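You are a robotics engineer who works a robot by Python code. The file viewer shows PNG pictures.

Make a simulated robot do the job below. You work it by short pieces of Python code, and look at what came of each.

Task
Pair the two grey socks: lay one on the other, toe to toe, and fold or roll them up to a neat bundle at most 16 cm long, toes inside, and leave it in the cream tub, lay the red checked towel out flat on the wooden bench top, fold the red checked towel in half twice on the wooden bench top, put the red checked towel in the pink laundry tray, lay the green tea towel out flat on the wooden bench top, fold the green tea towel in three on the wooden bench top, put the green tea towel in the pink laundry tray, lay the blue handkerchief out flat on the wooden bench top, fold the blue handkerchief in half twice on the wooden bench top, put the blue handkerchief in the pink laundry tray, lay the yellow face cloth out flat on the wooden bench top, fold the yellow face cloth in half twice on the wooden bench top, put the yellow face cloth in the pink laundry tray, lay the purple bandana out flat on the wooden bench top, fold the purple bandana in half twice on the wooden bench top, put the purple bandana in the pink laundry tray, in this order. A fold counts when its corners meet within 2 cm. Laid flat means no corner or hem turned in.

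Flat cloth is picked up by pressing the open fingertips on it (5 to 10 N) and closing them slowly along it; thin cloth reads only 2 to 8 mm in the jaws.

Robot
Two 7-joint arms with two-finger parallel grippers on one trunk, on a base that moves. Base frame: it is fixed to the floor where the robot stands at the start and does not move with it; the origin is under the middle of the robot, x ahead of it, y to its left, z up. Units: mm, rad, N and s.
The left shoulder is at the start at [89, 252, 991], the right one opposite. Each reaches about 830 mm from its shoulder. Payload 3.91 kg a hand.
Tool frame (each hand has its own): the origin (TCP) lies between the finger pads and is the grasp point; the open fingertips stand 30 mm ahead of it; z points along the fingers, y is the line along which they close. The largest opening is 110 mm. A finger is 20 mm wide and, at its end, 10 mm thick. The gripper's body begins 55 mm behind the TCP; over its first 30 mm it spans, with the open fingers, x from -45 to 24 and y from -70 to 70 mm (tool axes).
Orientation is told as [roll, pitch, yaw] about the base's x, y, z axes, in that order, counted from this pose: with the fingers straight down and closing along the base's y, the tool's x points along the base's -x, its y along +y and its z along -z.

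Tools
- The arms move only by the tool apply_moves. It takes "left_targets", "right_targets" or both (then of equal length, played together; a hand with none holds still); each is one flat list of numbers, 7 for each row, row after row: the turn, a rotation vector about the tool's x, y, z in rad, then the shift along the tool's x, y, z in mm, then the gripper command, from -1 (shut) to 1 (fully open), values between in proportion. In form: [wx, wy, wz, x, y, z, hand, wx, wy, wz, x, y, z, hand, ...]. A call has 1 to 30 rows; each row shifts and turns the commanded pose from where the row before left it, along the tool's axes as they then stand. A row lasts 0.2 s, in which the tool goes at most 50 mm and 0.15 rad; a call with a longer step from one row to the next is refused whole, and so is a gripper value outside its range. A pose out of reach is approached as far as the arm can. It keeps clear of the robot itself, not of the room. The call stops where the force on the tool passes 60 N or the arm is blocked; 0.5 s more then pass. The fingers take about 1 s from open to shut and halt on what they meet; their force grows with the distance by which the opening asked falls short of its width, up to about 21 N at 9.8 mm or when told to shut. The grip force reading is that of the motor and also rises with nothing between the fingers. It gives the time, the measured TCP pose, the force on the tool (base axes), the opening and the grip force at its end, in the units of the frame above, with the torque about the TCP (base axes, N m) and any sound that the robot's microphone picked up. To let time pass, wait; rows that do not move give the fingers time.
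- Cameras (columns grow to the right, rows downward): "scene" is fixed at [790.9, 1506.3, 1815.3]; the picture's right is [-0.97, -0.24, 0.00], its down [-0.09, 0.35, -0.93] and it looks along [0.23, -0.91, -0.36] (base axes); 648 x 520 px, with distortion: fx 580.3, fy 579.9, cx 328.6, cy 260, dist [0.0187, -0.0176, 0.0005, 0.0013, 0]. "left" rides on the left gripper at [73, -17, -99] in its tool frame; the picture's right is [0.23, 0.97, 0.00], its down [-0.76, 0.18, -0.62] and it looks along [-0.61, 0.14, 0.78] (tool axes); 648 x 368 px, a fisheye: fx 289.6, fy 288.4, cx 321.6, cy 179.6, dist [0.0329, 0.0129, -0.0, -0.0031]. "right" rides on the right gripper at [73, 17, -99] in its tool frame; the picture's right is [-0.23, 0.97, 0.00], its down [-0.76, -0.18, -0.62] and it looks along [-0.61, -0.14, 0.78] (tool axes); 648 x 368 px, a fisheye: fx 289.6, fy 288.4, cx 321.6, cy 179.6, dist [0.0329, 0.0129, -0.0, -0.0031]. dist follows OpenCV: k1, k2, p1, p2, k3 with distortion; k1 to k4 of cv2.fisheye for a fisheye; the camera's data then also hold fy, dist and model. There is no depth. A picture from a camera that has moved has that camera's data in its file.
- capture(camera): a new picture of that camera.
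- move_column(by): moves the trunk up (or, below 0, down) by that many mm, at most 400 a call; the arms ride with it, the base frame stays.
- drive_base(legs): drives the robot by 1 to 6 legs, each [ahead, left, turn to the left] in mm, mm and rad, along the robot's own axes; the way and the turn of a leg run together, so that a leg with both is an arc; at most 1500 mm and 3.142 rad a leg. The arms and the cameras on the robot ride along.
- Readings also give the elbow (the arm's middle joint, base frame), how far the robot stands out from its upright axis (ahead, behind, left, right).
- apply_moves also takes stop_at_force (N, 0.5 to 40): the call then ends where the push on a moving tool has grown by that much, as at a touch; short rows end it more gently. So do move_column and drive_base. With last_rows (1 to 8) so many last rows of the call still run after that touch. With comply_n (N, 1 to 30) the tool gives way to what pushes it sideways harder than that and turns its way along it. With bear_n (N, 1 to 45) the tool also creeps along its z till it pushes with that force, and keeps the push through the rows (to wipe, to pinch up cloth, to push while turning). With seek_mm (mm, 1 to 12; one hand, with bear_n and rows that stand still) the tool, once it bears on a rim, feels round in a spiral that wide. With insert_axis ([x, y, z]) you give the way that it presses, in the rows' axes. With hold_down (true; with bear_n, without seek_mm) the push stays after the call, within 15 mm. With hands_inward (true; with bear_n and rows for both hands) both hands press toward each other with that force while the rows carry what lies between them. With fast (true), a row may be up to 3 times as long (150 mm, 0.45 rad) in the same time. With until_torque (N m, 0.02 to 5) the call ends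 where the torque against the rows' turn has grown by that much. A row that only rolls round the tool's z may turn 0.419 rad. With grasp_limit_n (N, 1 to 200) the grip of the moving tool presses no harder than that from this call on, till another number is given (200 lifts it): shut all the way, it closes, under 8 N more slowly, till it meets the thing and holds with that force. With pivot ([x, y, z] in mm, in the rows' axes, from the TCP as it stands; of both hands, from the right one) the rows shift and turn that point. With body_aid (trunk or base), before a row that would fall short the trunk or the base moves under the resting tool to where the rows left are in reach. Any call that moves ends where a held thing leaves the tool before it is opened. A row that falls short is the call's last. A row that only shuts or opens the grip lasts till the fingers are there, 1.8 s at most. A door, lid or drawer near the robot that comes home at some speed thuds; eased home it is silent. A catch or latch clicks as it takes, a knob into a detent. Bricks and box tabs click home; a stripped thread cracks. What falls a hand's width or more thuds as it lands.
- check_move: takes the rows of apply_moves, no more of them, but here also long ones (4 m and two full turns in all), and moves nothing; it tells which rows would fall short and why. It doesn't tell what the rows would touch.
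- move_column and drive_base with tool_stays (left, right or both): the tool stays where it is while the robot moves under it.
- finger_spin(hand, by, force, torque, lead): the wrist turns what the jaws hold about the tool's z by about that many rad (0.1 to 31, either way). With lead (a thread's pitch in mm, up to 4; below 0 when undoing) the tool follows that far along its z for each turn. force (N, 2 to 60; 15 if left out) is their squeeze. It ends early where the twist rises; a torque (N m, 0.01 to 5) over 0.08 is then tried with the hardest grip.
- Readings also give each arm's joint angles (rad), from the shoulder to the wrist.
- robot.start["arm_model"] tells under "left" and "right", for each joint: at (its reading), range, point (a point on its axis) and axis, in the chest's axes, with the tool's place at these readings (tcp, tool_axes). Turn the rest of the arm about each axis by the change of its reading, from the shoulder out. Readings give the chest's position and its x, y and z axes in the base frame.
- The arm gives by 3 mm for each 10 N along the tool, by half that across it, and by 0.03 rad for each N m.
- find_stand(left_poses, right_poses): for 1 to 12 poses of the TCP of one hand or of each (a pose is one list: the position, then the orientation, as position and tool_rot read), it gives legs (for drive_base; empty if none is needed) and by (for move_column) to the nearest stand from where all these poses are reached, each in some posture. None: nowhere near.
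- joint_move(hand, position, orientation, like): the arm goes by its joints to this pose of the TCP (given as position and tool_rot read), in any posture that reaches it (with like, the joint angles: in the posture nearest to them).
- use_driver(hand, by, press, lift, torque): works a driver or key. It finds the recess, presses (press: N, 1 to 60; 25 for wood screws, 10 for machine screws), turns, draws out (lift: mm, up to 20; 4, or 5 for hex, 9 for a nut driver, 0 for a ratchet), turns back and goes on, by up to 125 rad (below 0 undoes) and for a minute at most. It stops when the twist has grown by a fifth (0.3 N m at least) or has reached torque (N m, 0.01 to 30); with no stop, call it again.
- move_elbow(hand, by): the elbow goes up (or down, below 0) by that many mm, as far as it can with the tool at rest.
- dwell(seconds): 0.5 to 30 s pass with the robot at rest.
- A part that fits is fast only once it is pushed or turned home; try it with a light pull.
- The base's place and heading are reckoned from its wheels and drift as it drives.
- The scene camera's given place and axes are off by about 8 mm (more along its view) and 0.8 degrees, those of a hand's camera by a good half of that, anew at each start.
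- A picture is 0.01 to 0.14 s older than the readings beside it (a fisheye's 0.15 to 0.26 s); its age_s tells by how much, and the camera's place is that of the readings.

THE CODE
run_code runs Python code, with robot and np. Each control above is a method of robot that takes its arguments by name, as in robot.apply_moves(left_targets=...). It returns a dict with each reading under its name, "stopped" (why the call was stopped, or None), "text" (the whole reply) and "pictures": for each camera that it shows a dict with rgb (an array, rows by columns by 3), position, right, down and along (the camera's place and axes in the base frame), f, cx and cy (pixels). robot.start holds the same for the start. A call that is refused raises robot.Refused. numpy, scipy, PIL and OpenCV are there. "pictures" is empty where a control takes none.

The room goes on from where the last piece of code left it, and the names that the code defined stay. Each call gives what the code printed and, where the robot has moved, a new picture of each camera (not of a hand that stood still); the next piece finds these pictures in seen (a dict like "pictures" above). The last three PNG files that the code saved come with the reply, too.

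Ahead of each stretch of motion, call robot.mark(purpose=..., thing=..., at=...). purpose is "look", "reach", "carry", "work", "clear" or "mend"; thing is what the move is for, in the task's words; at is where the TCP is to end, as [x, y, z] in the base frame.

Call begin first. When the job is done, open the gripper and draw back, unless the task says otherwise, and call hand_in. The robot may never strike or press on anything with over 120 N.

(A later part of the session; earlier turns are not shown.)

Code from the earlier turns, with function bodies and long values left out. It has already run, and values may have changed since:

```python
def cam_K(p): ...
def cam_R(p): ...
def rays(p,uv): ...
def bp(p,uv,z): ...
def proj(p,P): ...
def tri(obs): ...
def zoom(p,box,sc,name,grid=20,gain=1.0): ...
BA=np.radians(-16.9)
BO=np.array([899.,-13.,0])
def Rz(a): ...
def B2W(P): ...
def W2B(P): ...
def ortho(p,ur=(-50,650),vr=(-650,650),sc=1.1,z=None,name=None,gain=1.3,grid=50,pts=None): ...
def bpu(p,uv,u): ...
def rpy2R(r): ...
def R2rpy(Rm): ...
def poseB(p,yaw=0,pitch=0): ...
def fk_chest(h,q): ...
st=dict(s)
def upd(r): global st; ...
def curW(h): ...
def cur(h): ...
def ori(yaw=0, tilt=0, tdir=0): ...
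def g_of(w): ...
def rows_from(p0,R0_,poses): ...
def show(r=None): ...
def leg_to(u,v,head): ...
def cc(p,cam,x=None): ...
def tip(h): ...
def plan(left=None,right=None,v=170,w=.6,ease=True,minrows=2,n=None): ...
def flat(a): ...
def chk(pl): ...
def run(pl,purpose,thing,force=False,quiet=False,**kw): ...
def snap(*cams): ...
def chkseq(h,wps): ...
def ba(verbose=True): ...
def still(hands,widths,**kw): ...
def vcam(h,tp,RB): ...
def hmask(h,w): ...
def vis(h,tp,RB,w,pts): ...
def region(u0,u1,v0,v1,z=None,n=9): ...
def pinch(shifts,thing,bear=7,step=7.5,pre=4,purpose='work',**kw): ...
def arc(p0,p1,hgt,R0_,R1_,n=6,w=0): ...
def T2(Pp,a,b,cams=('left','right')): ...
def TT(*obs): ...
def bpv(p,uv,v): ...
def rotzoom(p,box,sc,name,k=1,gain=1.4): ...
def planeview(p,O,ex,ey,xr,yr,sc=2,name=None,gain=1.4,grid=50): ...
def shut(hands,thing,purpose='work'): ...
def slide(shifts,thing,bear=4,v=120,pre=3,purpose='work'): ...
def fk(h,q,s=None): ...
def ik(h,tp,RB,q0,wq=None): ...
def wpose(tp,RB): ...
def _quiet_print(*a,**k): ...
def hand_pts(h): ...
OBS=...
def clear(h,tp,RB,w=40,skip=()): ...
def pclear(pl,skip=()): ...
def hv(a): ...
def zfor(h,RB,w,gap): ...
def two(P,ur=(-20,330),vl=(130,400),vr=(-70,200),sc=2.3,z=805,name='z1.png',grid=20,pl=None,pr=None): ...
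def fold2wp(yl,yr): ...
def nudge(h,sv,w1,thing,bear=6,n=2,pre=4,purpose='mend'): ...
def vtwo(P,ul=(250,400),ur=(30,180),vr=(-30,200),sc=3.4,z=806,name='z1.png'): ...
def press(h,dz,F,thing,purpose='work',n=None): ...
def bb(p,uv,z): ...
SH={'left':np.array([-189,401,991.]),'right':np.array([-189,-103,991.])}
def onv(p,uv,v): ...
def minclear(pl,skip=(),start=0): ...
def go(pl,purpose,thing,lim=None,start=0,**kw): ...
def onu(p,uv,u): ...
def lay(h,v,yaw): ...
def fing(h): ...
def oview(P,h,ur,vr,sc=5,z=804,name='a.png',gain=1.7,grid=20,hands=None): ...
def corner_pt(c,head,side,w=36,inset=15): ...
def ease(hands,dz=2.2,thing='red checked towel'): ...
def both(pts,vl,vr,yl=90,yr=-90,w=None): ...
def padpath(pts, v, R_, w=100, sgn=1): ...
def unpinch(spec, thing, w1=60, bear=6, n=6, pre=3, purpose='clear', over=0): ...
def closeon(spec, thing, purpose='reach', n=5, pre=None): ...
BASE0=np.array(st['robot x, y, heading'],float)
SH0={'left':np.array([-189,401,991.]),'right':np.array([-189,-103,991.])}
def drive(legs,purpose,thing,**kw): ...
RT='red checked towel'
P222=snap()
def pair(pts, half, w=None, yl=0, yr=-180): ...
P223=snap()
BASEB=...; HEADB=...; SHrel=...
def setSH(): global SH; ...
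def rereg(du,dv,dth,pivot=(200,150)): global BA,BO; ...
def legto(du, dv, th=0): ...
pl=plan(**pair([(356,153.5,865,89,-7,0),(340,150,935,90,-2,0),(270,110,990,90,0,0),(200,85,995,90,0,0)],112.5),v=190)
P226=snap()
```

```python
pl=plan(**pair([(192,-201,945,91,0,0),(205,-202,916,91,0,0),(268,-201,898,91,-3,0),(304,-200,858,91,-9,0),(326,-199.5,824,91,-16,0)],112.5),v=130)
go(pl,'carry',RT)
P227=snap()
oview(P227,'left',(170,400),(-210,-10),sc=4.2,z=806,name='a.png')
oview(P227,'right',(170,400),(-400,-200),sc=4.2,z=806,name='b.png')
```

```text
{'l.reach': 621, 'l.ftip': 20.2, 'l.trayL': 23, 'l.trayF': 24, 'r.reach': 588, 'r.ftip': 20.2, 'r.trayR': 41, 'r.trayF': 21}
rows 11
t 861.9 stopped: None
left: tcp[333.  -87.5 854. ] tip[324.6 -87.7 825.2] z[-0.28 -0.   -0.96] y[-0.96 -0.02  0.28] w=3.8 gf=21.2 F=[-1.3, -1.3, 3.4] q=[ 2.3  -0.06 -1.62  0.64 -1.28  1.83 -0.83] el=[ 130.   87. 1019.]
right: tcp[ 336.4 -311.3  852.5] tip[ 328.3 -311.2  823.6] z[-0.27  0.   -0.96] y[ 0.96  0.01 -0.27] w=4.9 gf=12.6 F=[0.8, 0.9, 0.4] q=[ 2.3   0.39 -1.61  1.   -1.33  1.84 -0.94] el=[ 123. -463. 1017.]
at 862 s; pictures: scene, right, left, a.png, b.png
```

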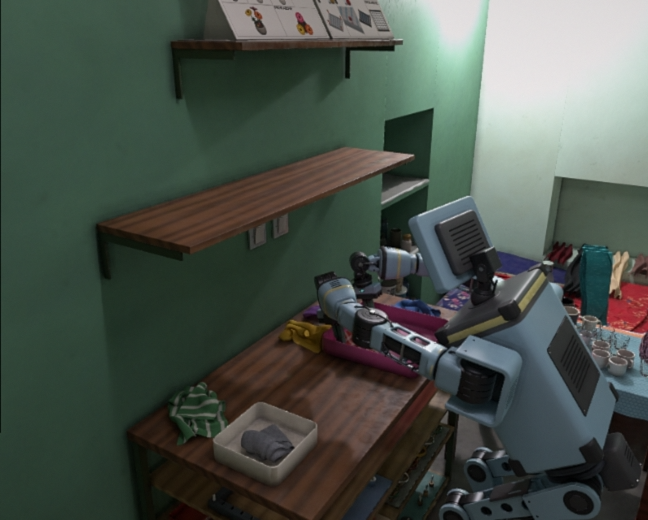

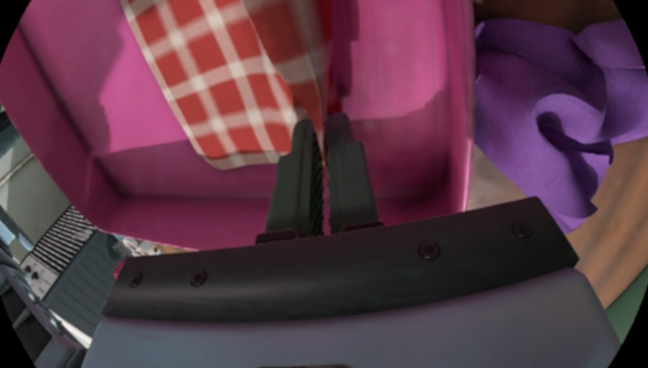

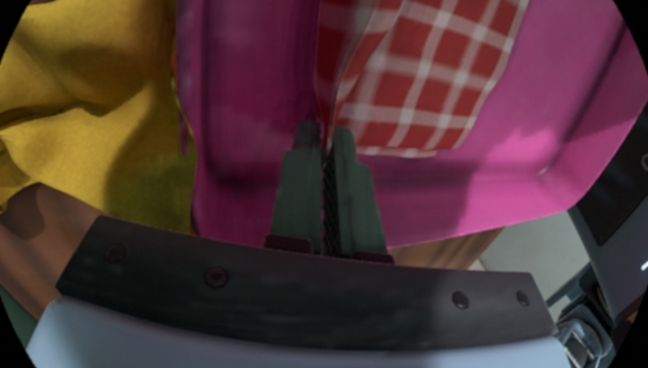

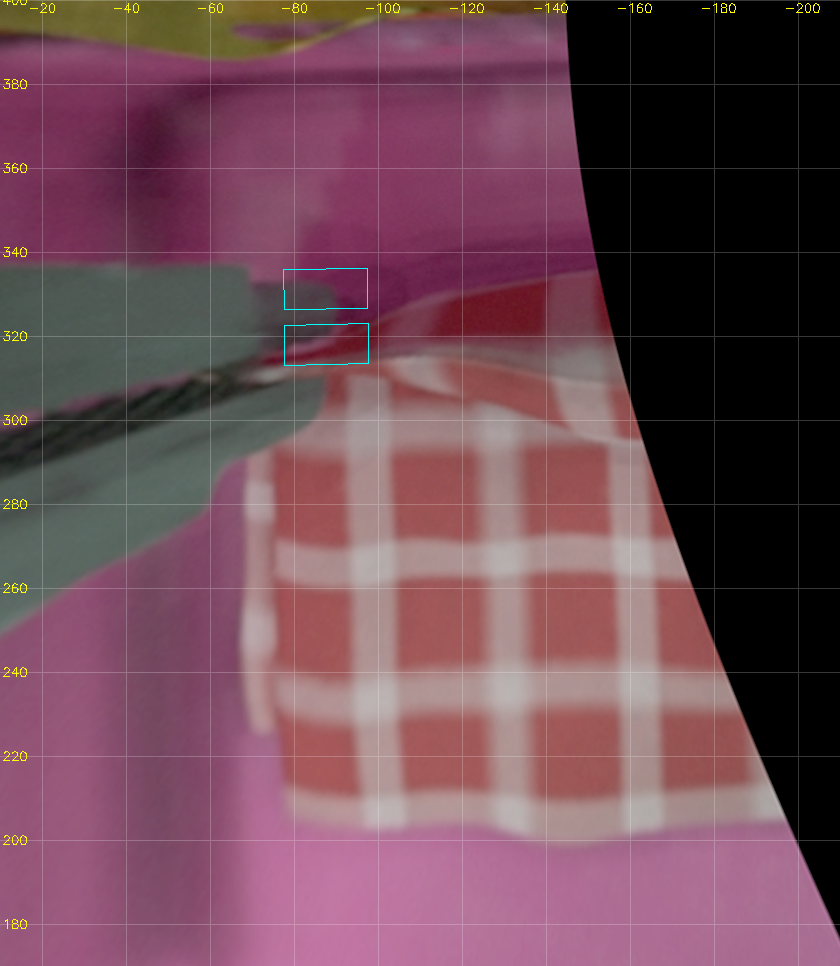

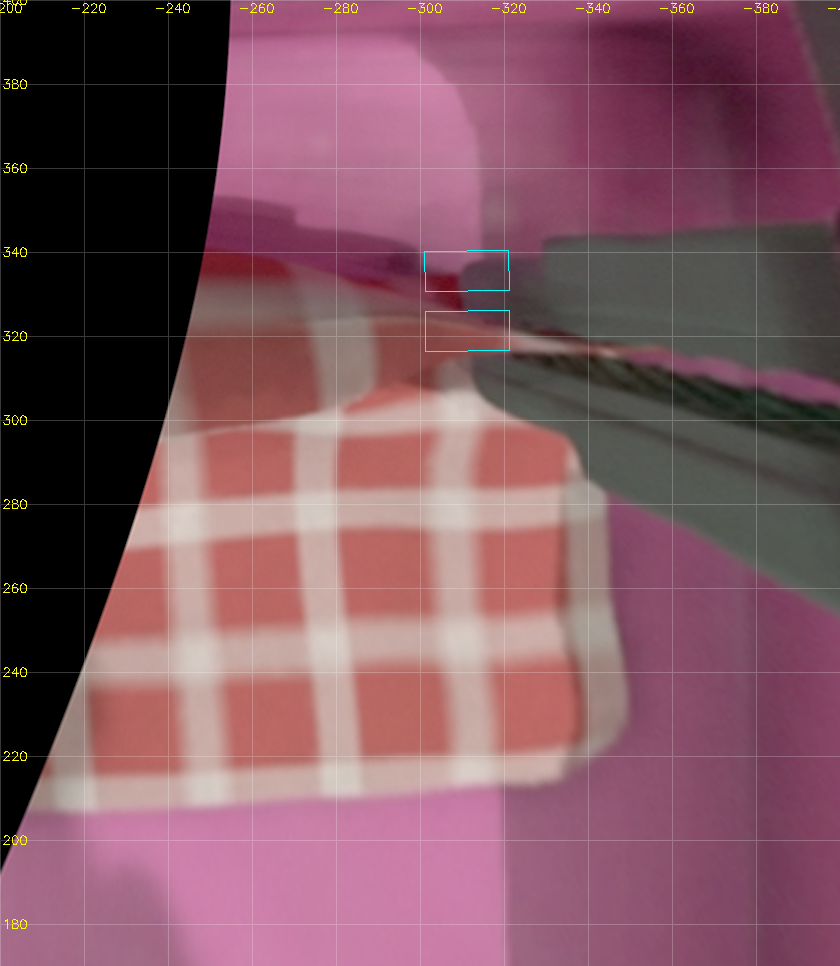

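```python
pl=plan(**pair([(316,-199.5,848,91,-18,0)],112.5),v=70)
go(pl,'carry',RT)
P228=snap()
oview(P228,'left',(170,400),(-210,-10),sc=4.2,z=806,name='a.png')
oview(P228,'right',(170,400),(-400,-200),sc=4.2,z=806,name='b.png')
```

```text
{'l.reach': 622, 'l.ftip': 24.3, 'l.trayL': 23, 'l.trayF': 27, 'r.trayR': 43, 'r.reach': 588, 'r.ftip': 23.0, 'r.trayF': 24}
rows 4
t 863.1 stopped: None
left: tcp[323.1 -86.  874.2] tip[314.  -86.  845.6] z[-0.3   0.   -0.95] y[-0.95 -0.02  0.3 ] w=4.0 gf=21.0 F=[-0.3, -1.6, -0.5] q=[ 2.34 -0.04 -1.6   0.69 -1.25  1.88 -0.79] el=[ 131.   92. 1027.]
right: tcp[ 328.3 -312.2  876. ] tip[ 318.9 -312.1  847.5] z[-0.32  0.   -0.95] y[ 0.95  0.02 -0.32] w=4.9 gf=12.8 F=[0.4, 2.2, 0.4] q=[ 2.38  0.38 -1.69  1.   -1.22  1.87 -0.94] el=[ 122. -463. 1037.]
at 863 s; pictures: scene, right, left, a.png, b.png
```

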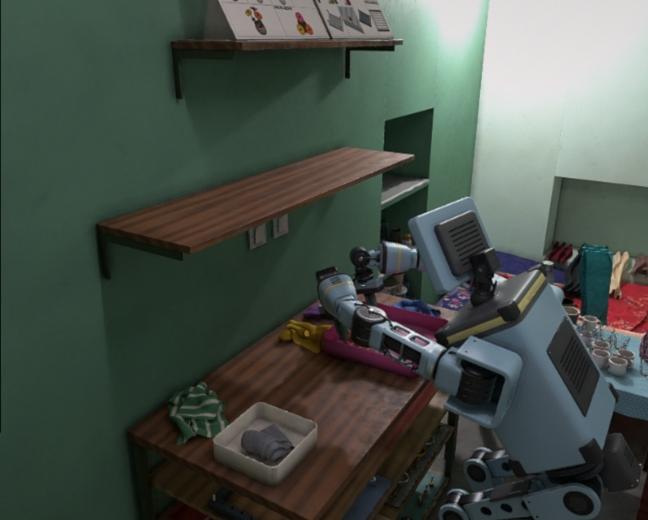

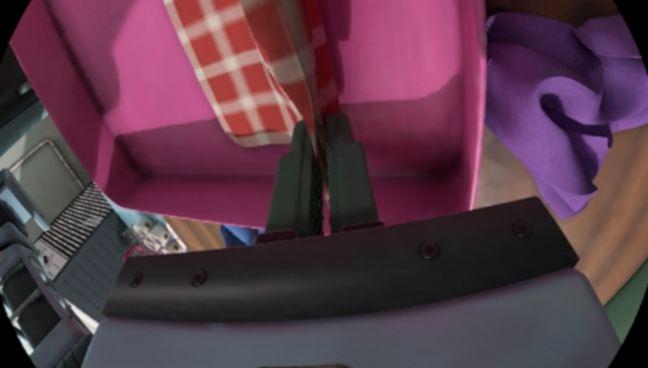

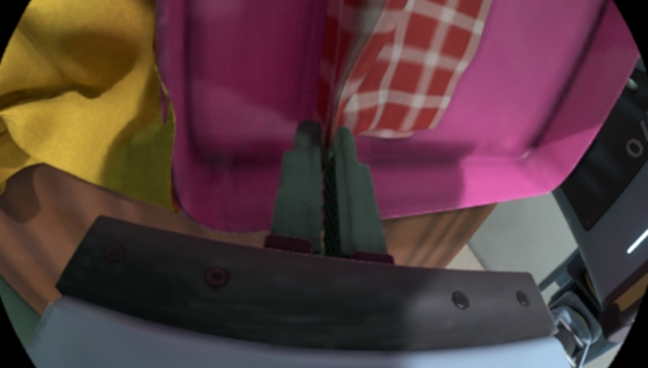

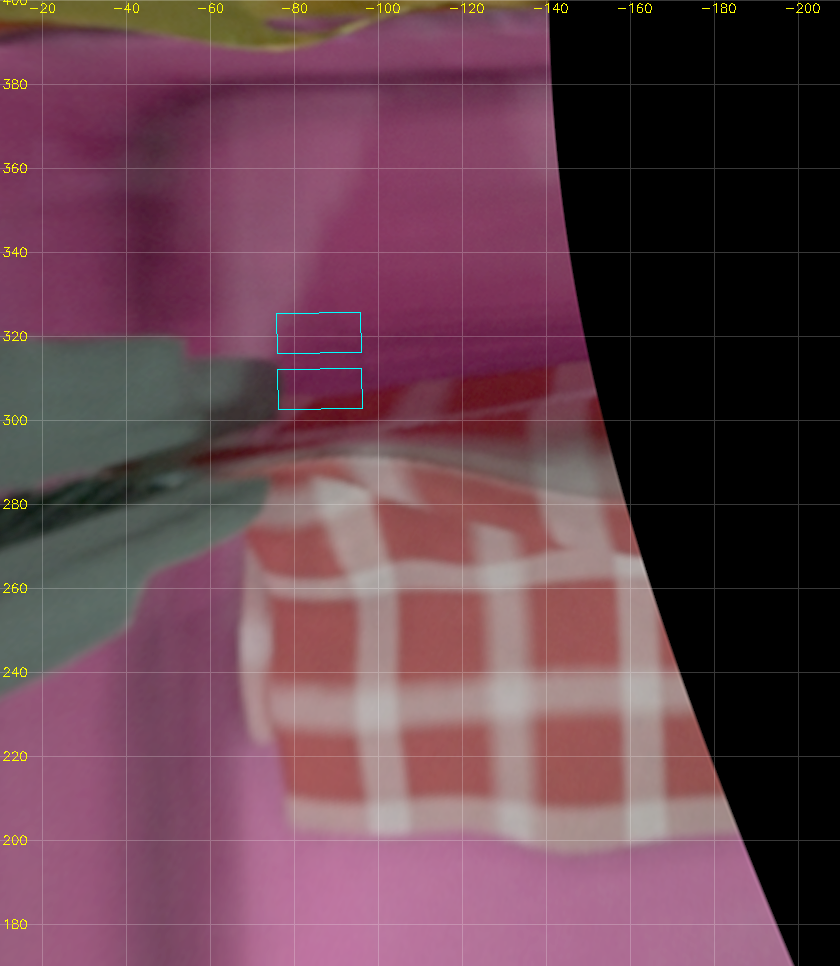

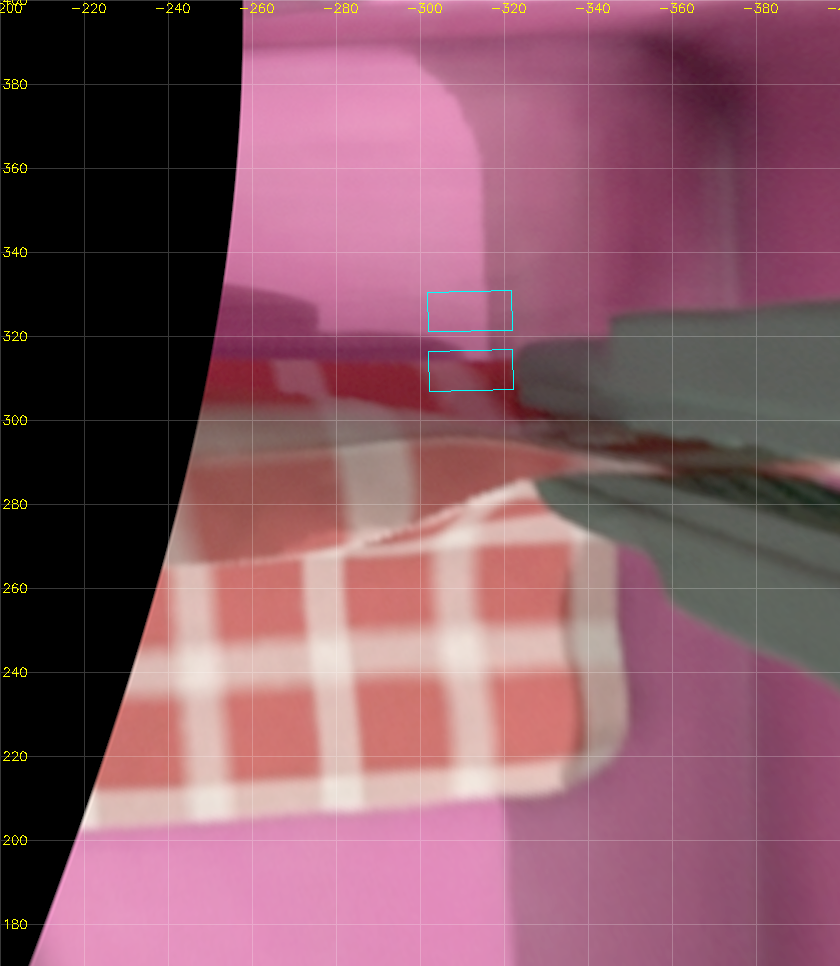

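```python
pl=plan(**pair([(327,-199,879,91,-10,0)],113),v=70)
go(pl,'carry',RT)
P229=snap()
oview(P229,'left',(170,400),(-210,-10),sc=4.2,z=806,name='a.png')
oview(P229,'right',(170,400),(-400,-200),sc=4.2,z=806,name='b.png')
```

```text
{'l.reach': 617, 'l.ftip': 44.6, 'l.trayL': 22, 'l.trayF': 45, 'r.trayR': 58, 'r.reach': 589, 'r.ftip': 46.1, 'r.trayF': 41}
rows 5
t 864.5 stopped: None
left: tcp[331.  -86.  908.7] tip[325.7 -85.8 879.2] z[-0.18  0.01 -0.98] y[-0.98 -0.02  0.18] w=4.0 gf=20.8 F=[-0.6, -1.6, -0.7] q=[ 2.43  0.   -1.63  0.78 -1.25  1.82 -0.75] el=[ 129.  106. 1054.]
right: tcp[ 334.4 -309.3  909.1] tip[ 329.3 -309.4  879.5] z[-0.17 -0.   -0.99] y[ 0.99  0.02 -0.17] w=4.9 gf=12.4 F=[0.0, 1.2, -0.9] q=[ 2.45  0.43 -1.66  1.1  -1.27  1.81 -0.89] el=[ 113. -477. 1056.]
at 865 s; pictures: scene, right, left, a.png, b.png
```

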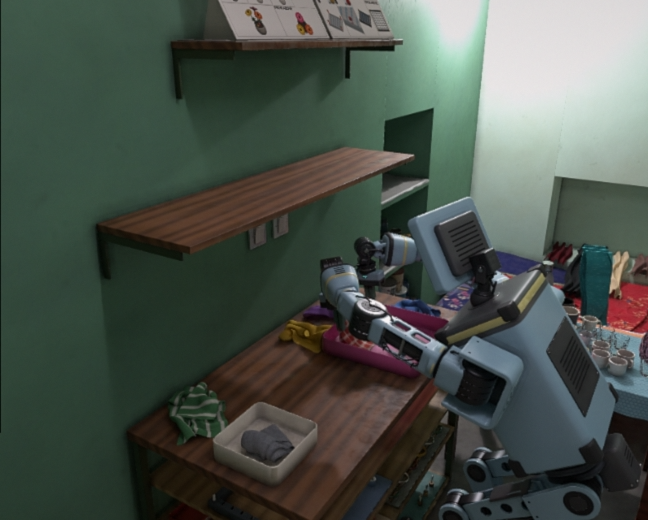

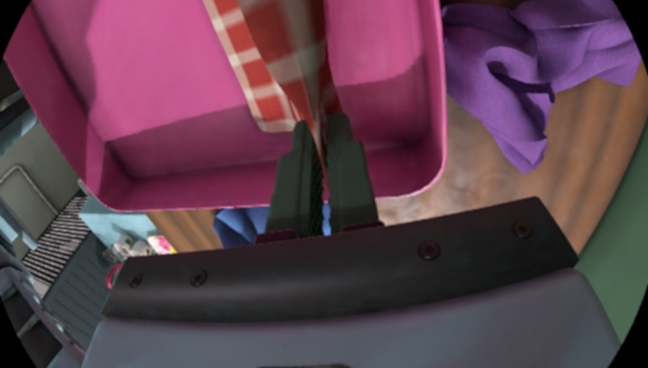

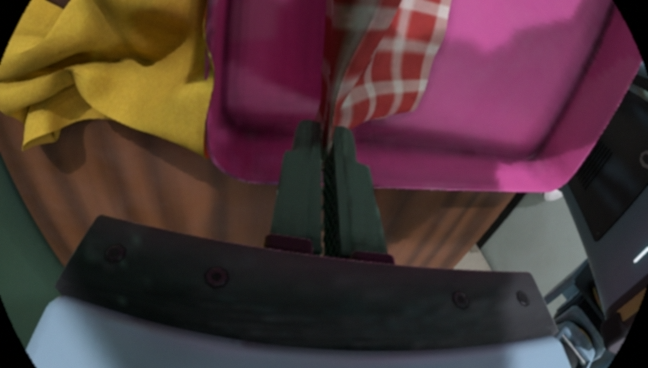

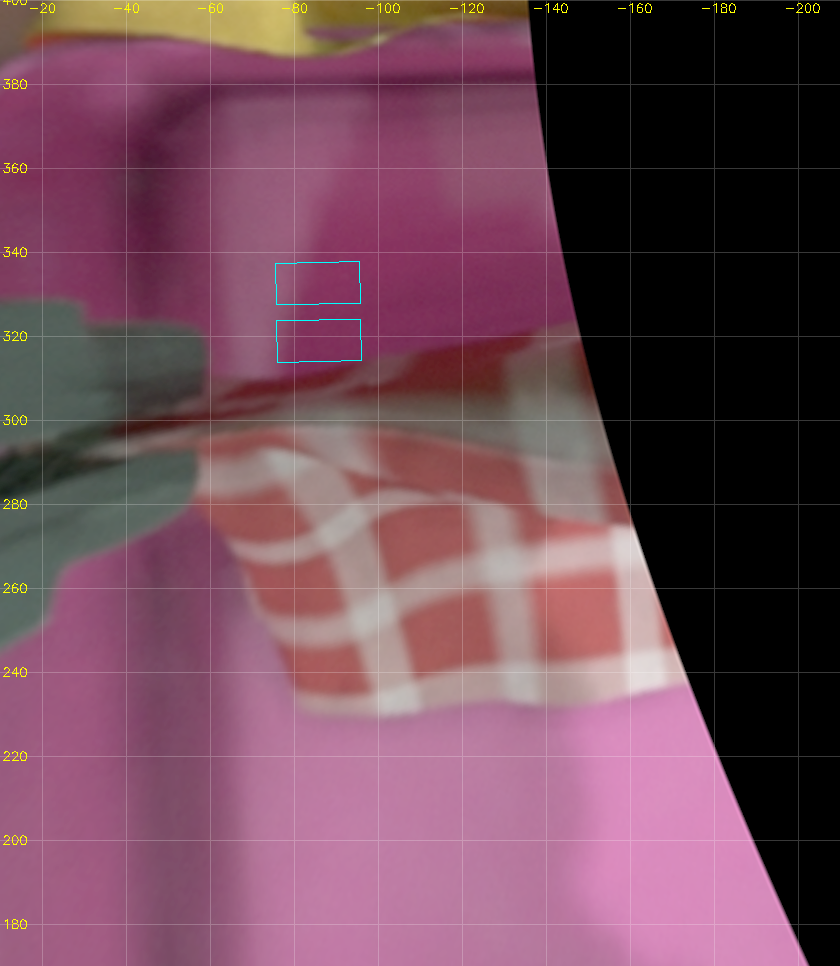

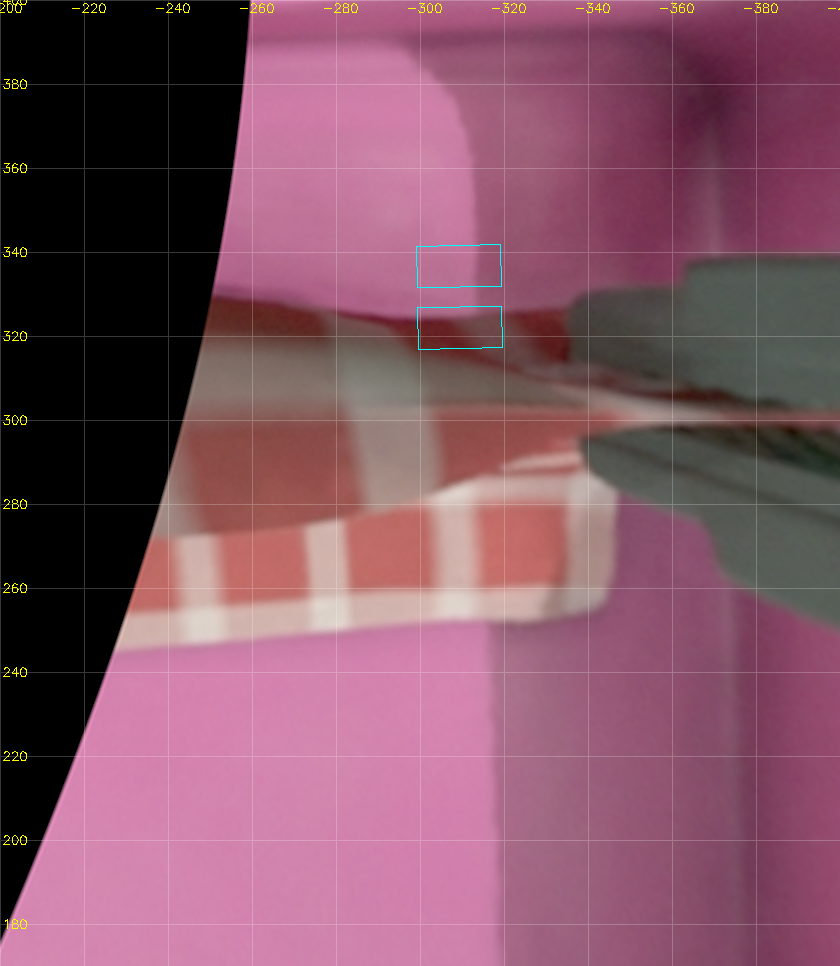

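```python
pl=plan(**pair([(305,-199,915,91,-5,0),(255,-200.5,928,91,0,0),(218,-201,922,91,0,0),(250,-200.5,896,91,-6,0),(287,-200,866,91,-15,0),(310,-199.5,842,91,-21,0)],113),v=130)
go(pl,'carry',RT)
P230=snap()
oview(P230,'left',(170,400),(-210,-10),sc=4.2,z=806,name='a.png')
oview(P230,'right',(170,400),(-400,-200),sc=4.2,z=806,name='b.png')
```

```text
{'l.reach': 624, 'l.ftip': 37.4, 'l.trayL': 22, 'l.trayF': 38, 'r.reach': 592, 'r.ftip': 37.4, 'r.trayR': 46, 'r.trayF': 39}
rows 12
t 867.6 stopped: None
left: tcp[318.1 -85.4 869.9] tip[307.6 -85.6 841.8] z[-0.35 -0.01 -0.94] y[-0.94 -0.02  0.35] w=4.0 gf=20.9 F=[-0.3, -1.7, 0.8] q=[ 2.31 -0.06 -1.64  0.63 -1.2   1.89 -0.82] el=[ 127.   89. 1030.]
right: tcp[ 321.4 -313.9  870. ] tip[ 310.5 -313.9  842.1] z[-0.36  0.   -0.93] y[ 0.93  0.01 -0.36] w=4.9 gf=12.3 F=[0.7, 2.5, -1.0] q=[ 2.35  0.38 -1.69  0.98 -1.2   1.9  -0.94] el=[ 119. -464. 1037.]
at 868 s; pictures: scene, right, left, a.png, b.png
```

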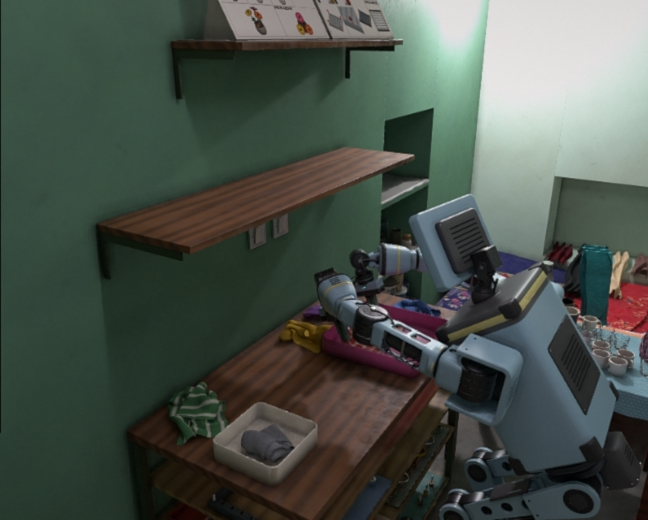

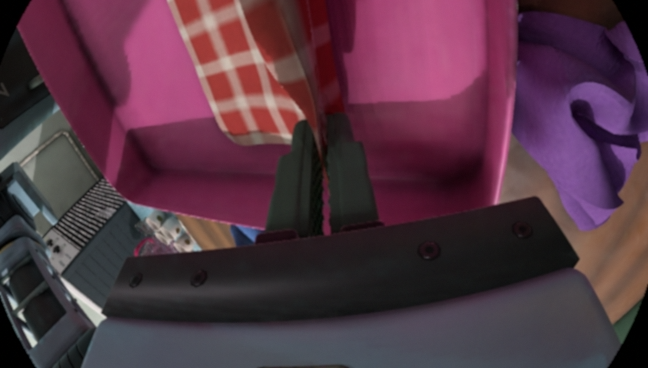

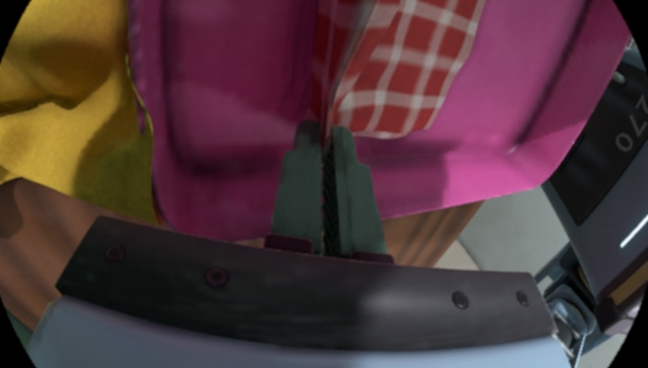

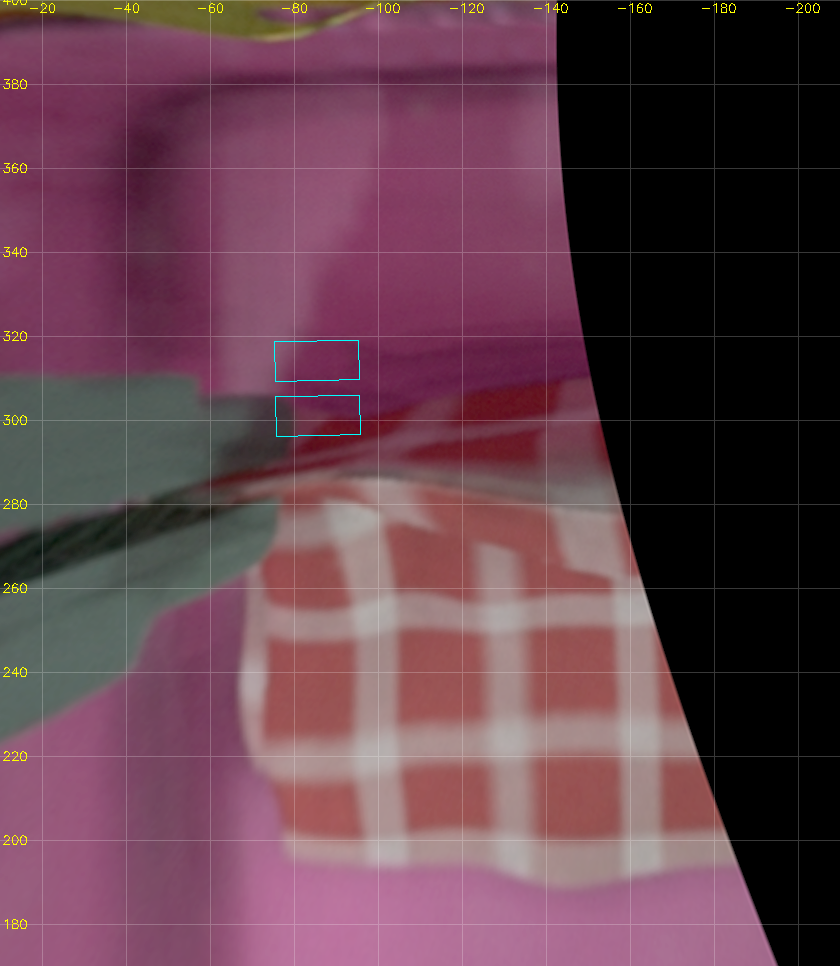

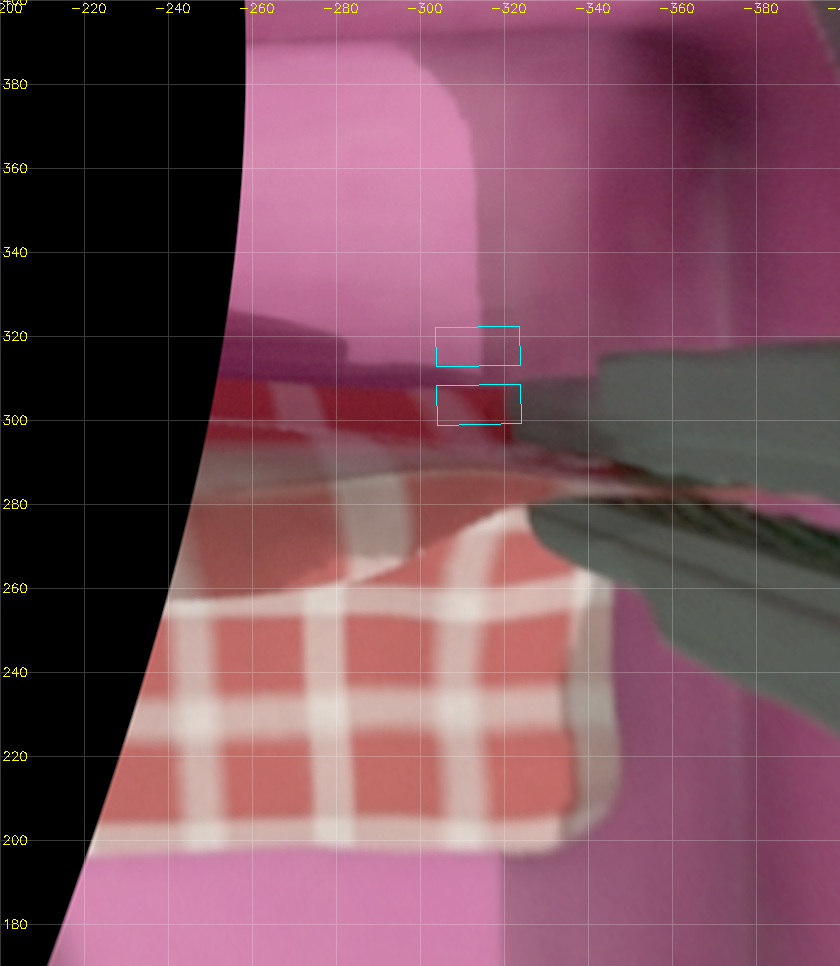

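```python
a=pair([(318,-199.5,836,91,-20,0),(328,-199.5,836,91,-18,0),(346,-199.5,858,91,-12,0),(330,-199,915,91,0,0)],113)
for h in a:
    a[h]=[(p,R_,w) for (p,R_,_),w in zip(a[h],(0,26,30,40))]
pl=plan(**a,v=90)
go(pl,'clear',RT)
P231=snap()
oview(P231,'left',(170,400),(-250,-30),sc=4.2,z=806,name='a.png')
oview(P231,'right',(170,400),(-400,-180),sc=4.2,z=806,name='b.png')
```

```text
{'l.reach': 631, 'l.ftip': 28.1, 'l.trayL': 22, 'l.trayF': 9, 'r.trayR': 44, 'r.reach': 600, 'r.ftip': 28.1, 'r.trayF': 7}
rows 9
t 870.0 stopped: None
left: tcp[328.4 -88.  945.3] tip[328.1 -87.8 915.3] z[-0.01  0.01 -1.  ] y[-1.   -0.01  0.01] w=40.0 gf=0.0 F=[-0.2, 0.5, 0.3] q=[ 2.49  0.08 -1.63  0.99 -1.31  1.71 -0.64] el=[ 121.  133. 1086.]
right: tcp[ 335.  -310.8  945.9] tip[ 335.1 -310.9  915.9] z[ 0. -0. -1.] y[1.   0.02 0.  ] w=40.0 gf=0.1 F=[0.2, -0.6, 0.0] q=[ 2.5   0.5  -1.64  1.26 -1.35  1.73 -0.82] el=[  95. -497. 1081.]
at 870 s; pictures: scene, right, left, a.png, b.png
```

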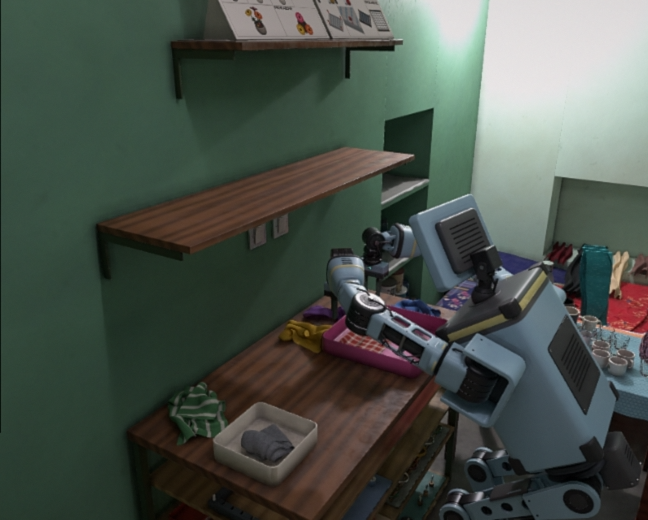

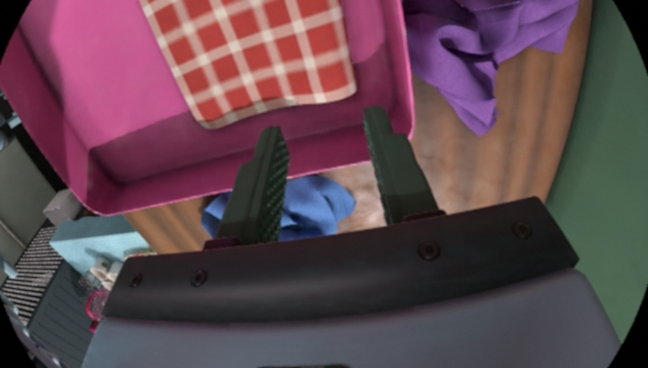

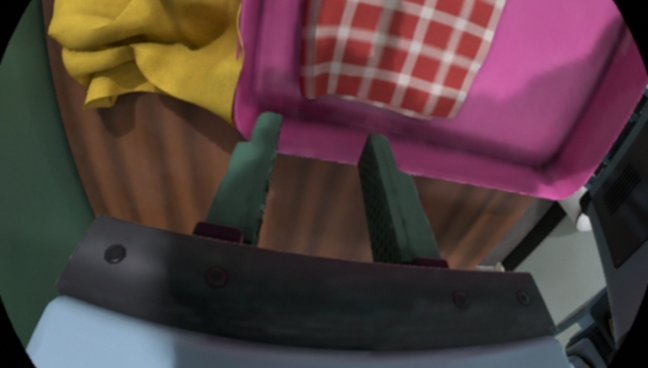

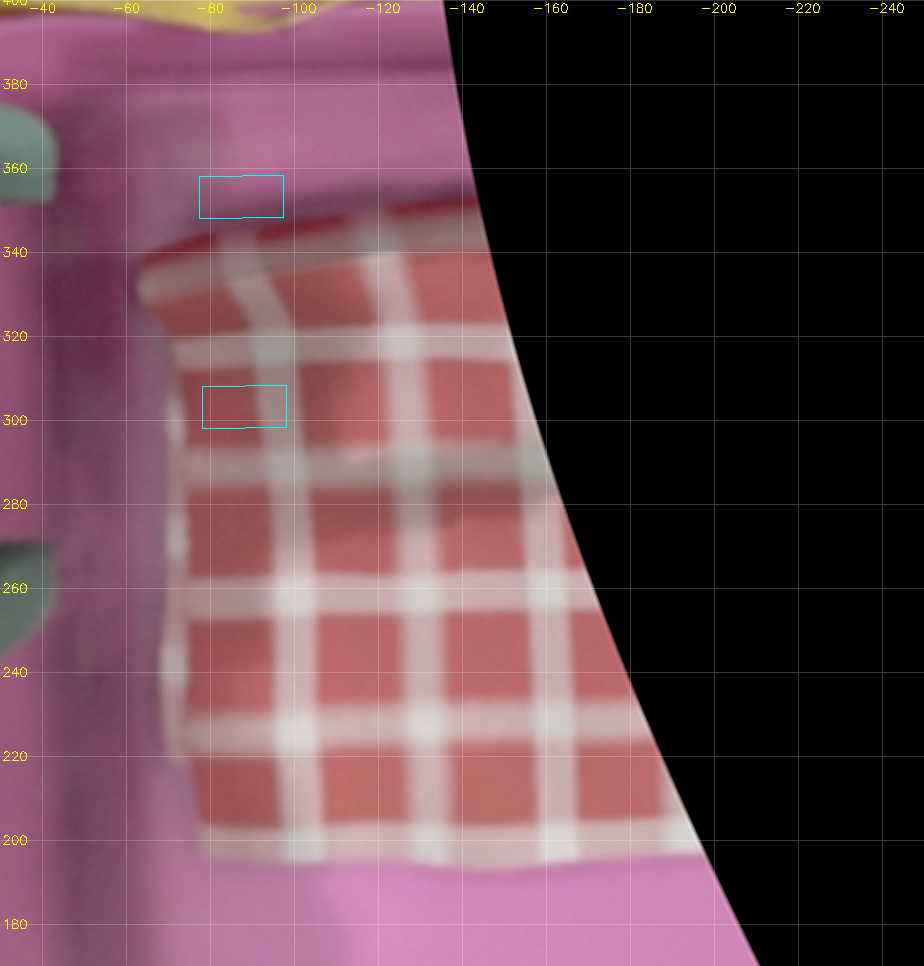

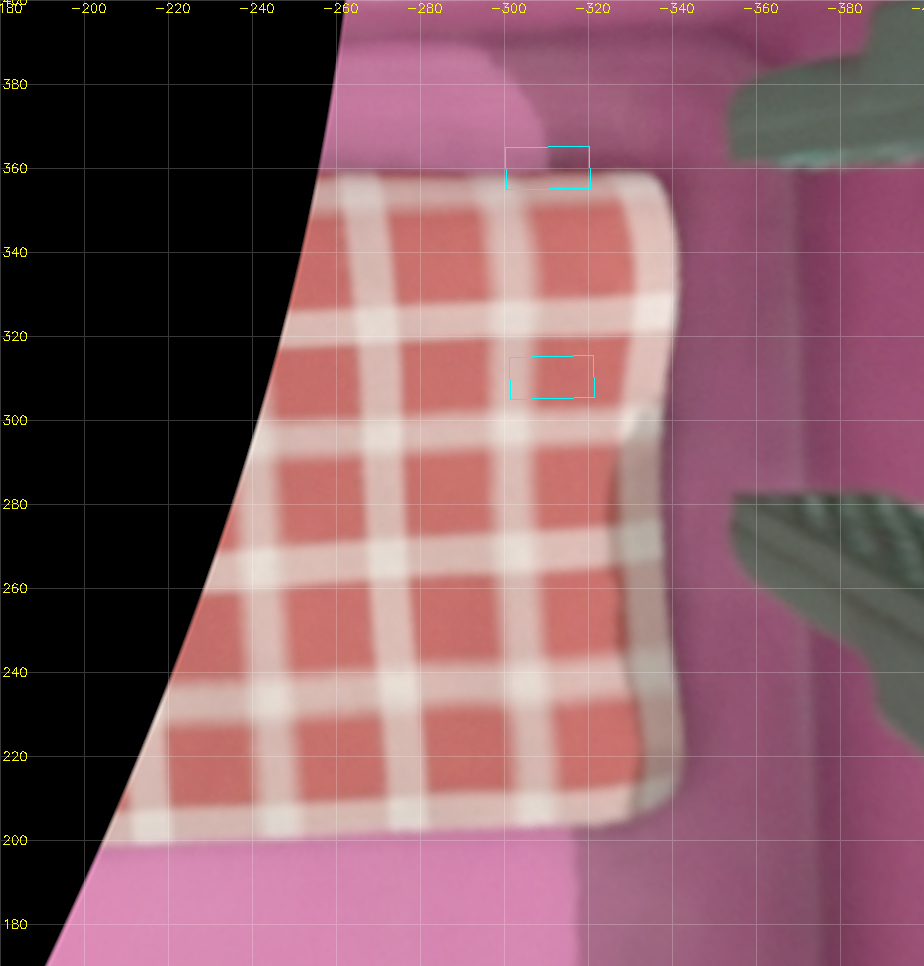

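```python
pl=plan(left=[((215,-98,870),ori(91,0,0),0),((193,-100,812),ori(91,0,0),0)],v=160)
go(pl,'mend',RT,quiet=True)
slide({'left':(13,0,0)},RT,bear=2.5,v=40,pre=5,purpose='mend')
pl=plan(left=[((206,-100,830),None,0),((215,-96,880),ori(91,0,0),30)],v=150)
go(pl,'clear',RT)
P232=snap('left')
oview(P232,'left',(150,380),(-250,-30),sc=4.2,z=806,name='a.png')
```

```text
{'l.reach': 579, 'l.ftip': 11.0, 'l.trayL': 35}
t 874.6 stopped: None
left: tcp[205.1 -99.6 837.5] tip[205.1 -99.6 807.5] z[ 0. -0. -1.] y[-1.   -0.02 -0.  ] w=0.2 gf=16.4 F=[-0.3, 0.7, 2.9] q=[ 2.41  0.27 -1.71  1.7  -1.38  1.46 -0.15] el=[ 124.  197. 1052.]
right: tcp[ 333.6 -311.5  946. ] tip[ 333.7 -311.6  916. ] z[ 0. -0. -1.] y[1.   0.02 0.  ] w=40.0 gf=0.0 F=[-0.7, 0.6, 0.1] q=[ 2.53  0.5  -1.67  1.26 -1.32  1.71 -0.82] el=[  93. -501. 1084.]
{'l.reach': 481, 'l.ftip': 16.1, 'l.trayL': 35}
rows 4
t 875.8 stopped: None
left: tcp[216.  -96.  908.5] tip[216.1 -96.1 878.5] z[ 0. -0. -1.] y[-1.   -0.02 -0.  ] w=30.2 gf=0.0 F=[0.3, -0.5, 0.1] q=[ 2.5   0.27 -1.62  1.61 -1.28  1.58 -0.22] el=[ 115.  196. 1083.]
right: tcp[ 333.6 -311.5  946. ] tip[ 333.7 -311.6  916. ] z[ 0. -0. -1.] y[1.   0.02 0.  ] w=40.0 gf=0.0 F=[0.6, 0.2, 0.0] q=[ 2.53  0.5  -1.67  1.26 -1.32  1.71 -0.82] el=[  93. -501. 1084.]
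at 876 s; pictures: scene, left, a.png
```

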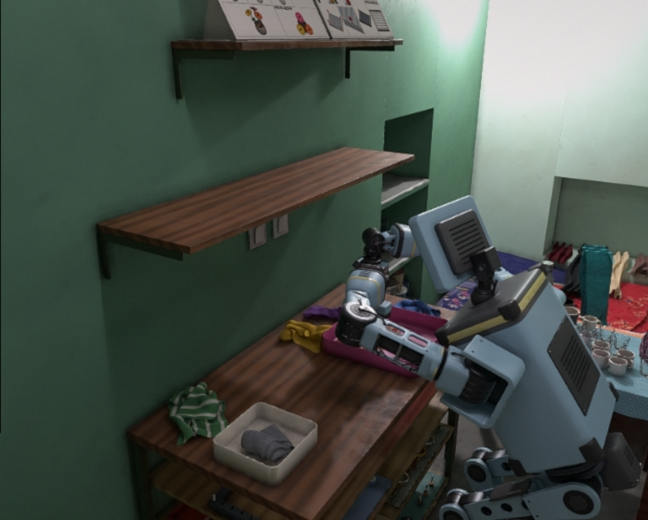

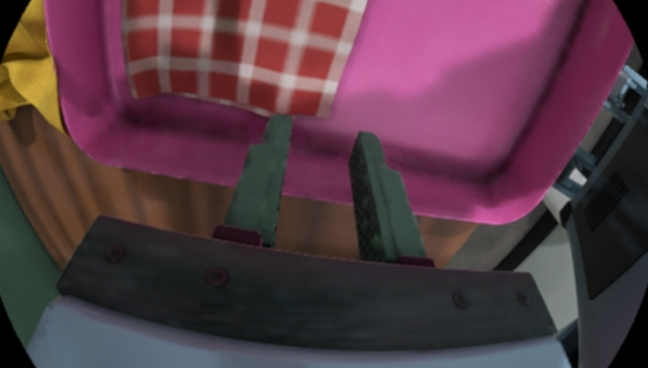

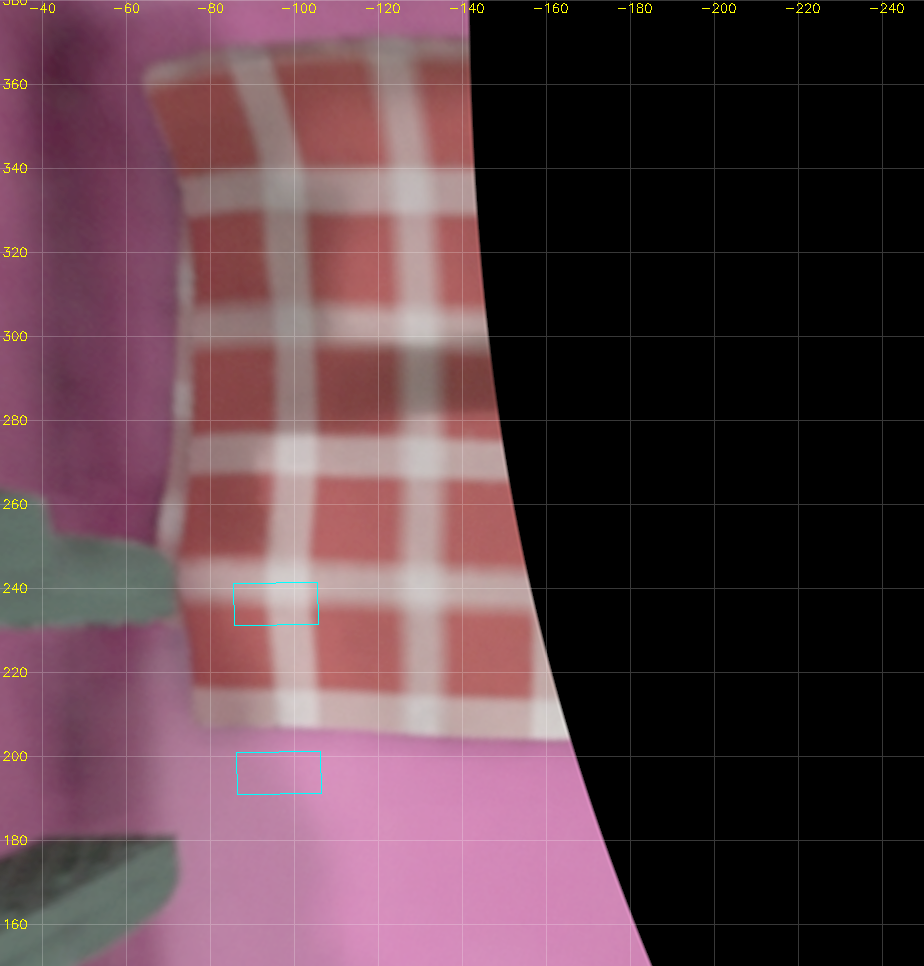

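```python
pl=plan(right=[((290,-400,872),ori(0,0,0),30)],v=160,w=.9)
go(pl,'look',RT)
P233=snap('right')
im=ortho(cc(P233['right'],'right'),(170,390),(-390,-250),6,z=807,gain=1.5,grid=20,name='a.png')
print(W2B(P233['right']['position']))
```

```text
{'r.reach': 550, 'r.trayR': 13, 'r.trayF': 54}
rows 13
t 879.3 stopped: None
left: tcp[215.9 -96.  908.3] tip[216.  -96.1 878.3] z[ 0. -0. -1.] y[-1.   -0.02 -0.  ] w=30.2 gf=0.0 F=[-0.2, -1.2, 0.1] q=[ 2.52  0.27 -1.64  1.61 -1.27  1.57 -0.22] el=[ 114.  195. 1088.]
right: tcp[ 288.8 -398.8  901.7] tip[ 288.9 -398.6  871.7] z[ 0.  0. -1.] y[0.01 1.   0.  ] w=30.2 gf=0.0 F=[-0.4, -0.8, -0.6] q=[ 2.44  0.81 -1.61  1.57 -1.4   1.7  -2.37] el=[  51. -588. 1047.]
[ 215.63186277 -381.1176001  1002.5       ]
at 879 s; pictures: scene, right, a.png
```

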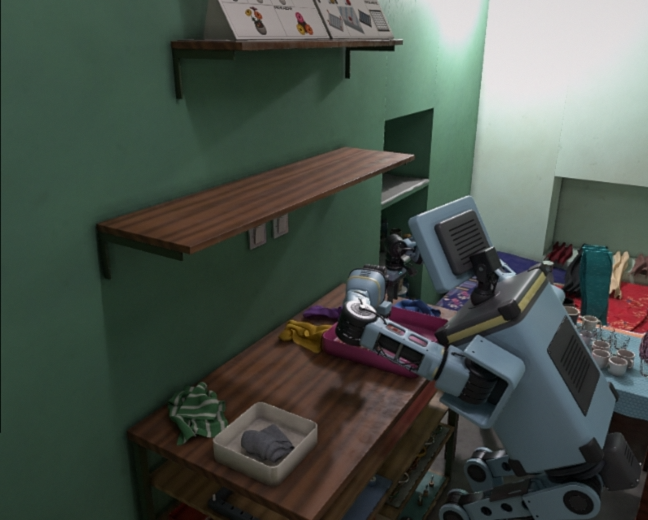

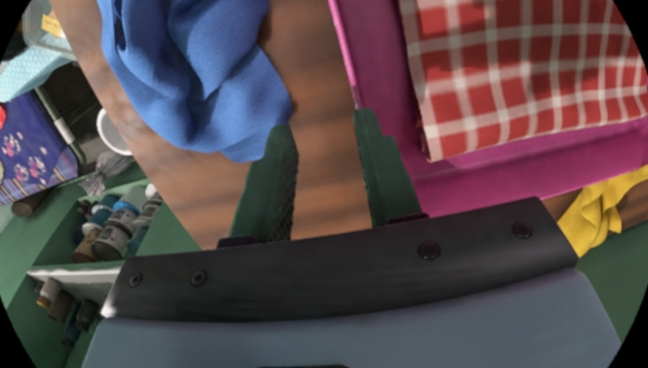

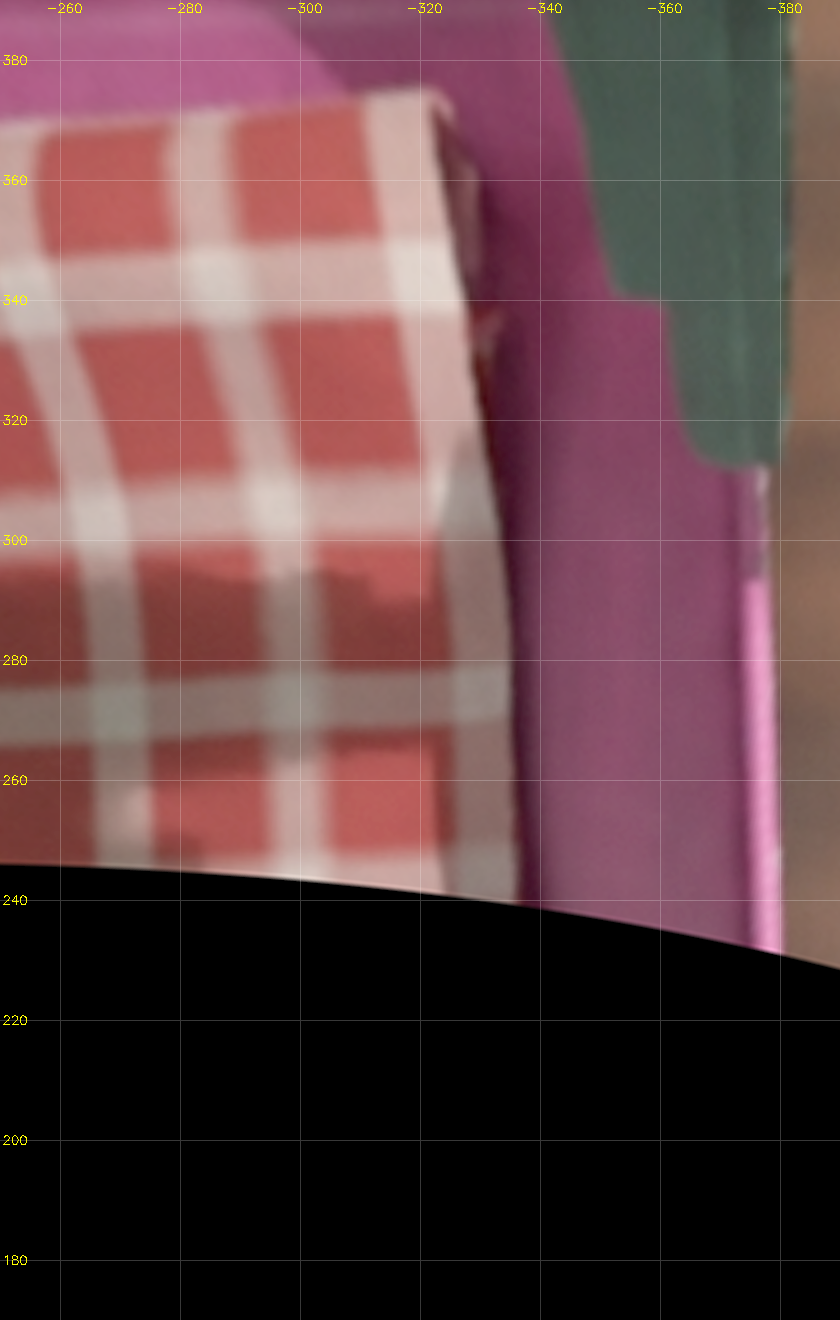

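```python
pl=plan(right=[((212,-412,868),ori(0,0,0),30)],v=140,w=.9)
go(pl,'look',RT)
P234=snap('right')
im=ortho(cc(P234['right'],'right'),(170,390),(-390,-250),6,z=807,gain=1.8,grid=20,name='a.png')
print(W2B(P234['right']['position']))
zoom(P234['right'],(390,20,530,200),6,'b.png',gain=1.8)
```

```text
{'r.trayR': 9, 'r.reach': 488}
rows 5
t 880.6 stopped: None
left: tcp[215.9 -96.1 908.3] tip[216.1 -96.2 878.3] z[ 0. -0. -1.] y[-1.   -0.02 -0.  ] w=30.2 gf=0.1 F=[-0.7, 0.4, 0.4] q=[ 2.52  0.27 -1.64  1.61 -1.27  1.57 -0.22] el=[ 114.  195. 1088.]
right: tcp[ 213.1 -413.6  898.5] tip[ 213.  -413.6  868.5] z[-0.  0. -1.] y[0. 1. 0.] w=30.2 gf=0.1 F=[0.5, 0.3, 0.1] q=[ 2.45  1.   -1.58  1.89 -1.38  1.72 -2.24] el=[   4. -632. 1039.]
[ 138.86154178 -395.59302119  999.6       ]
at 881 s; pictures: scene, right, a.png, b.png
```

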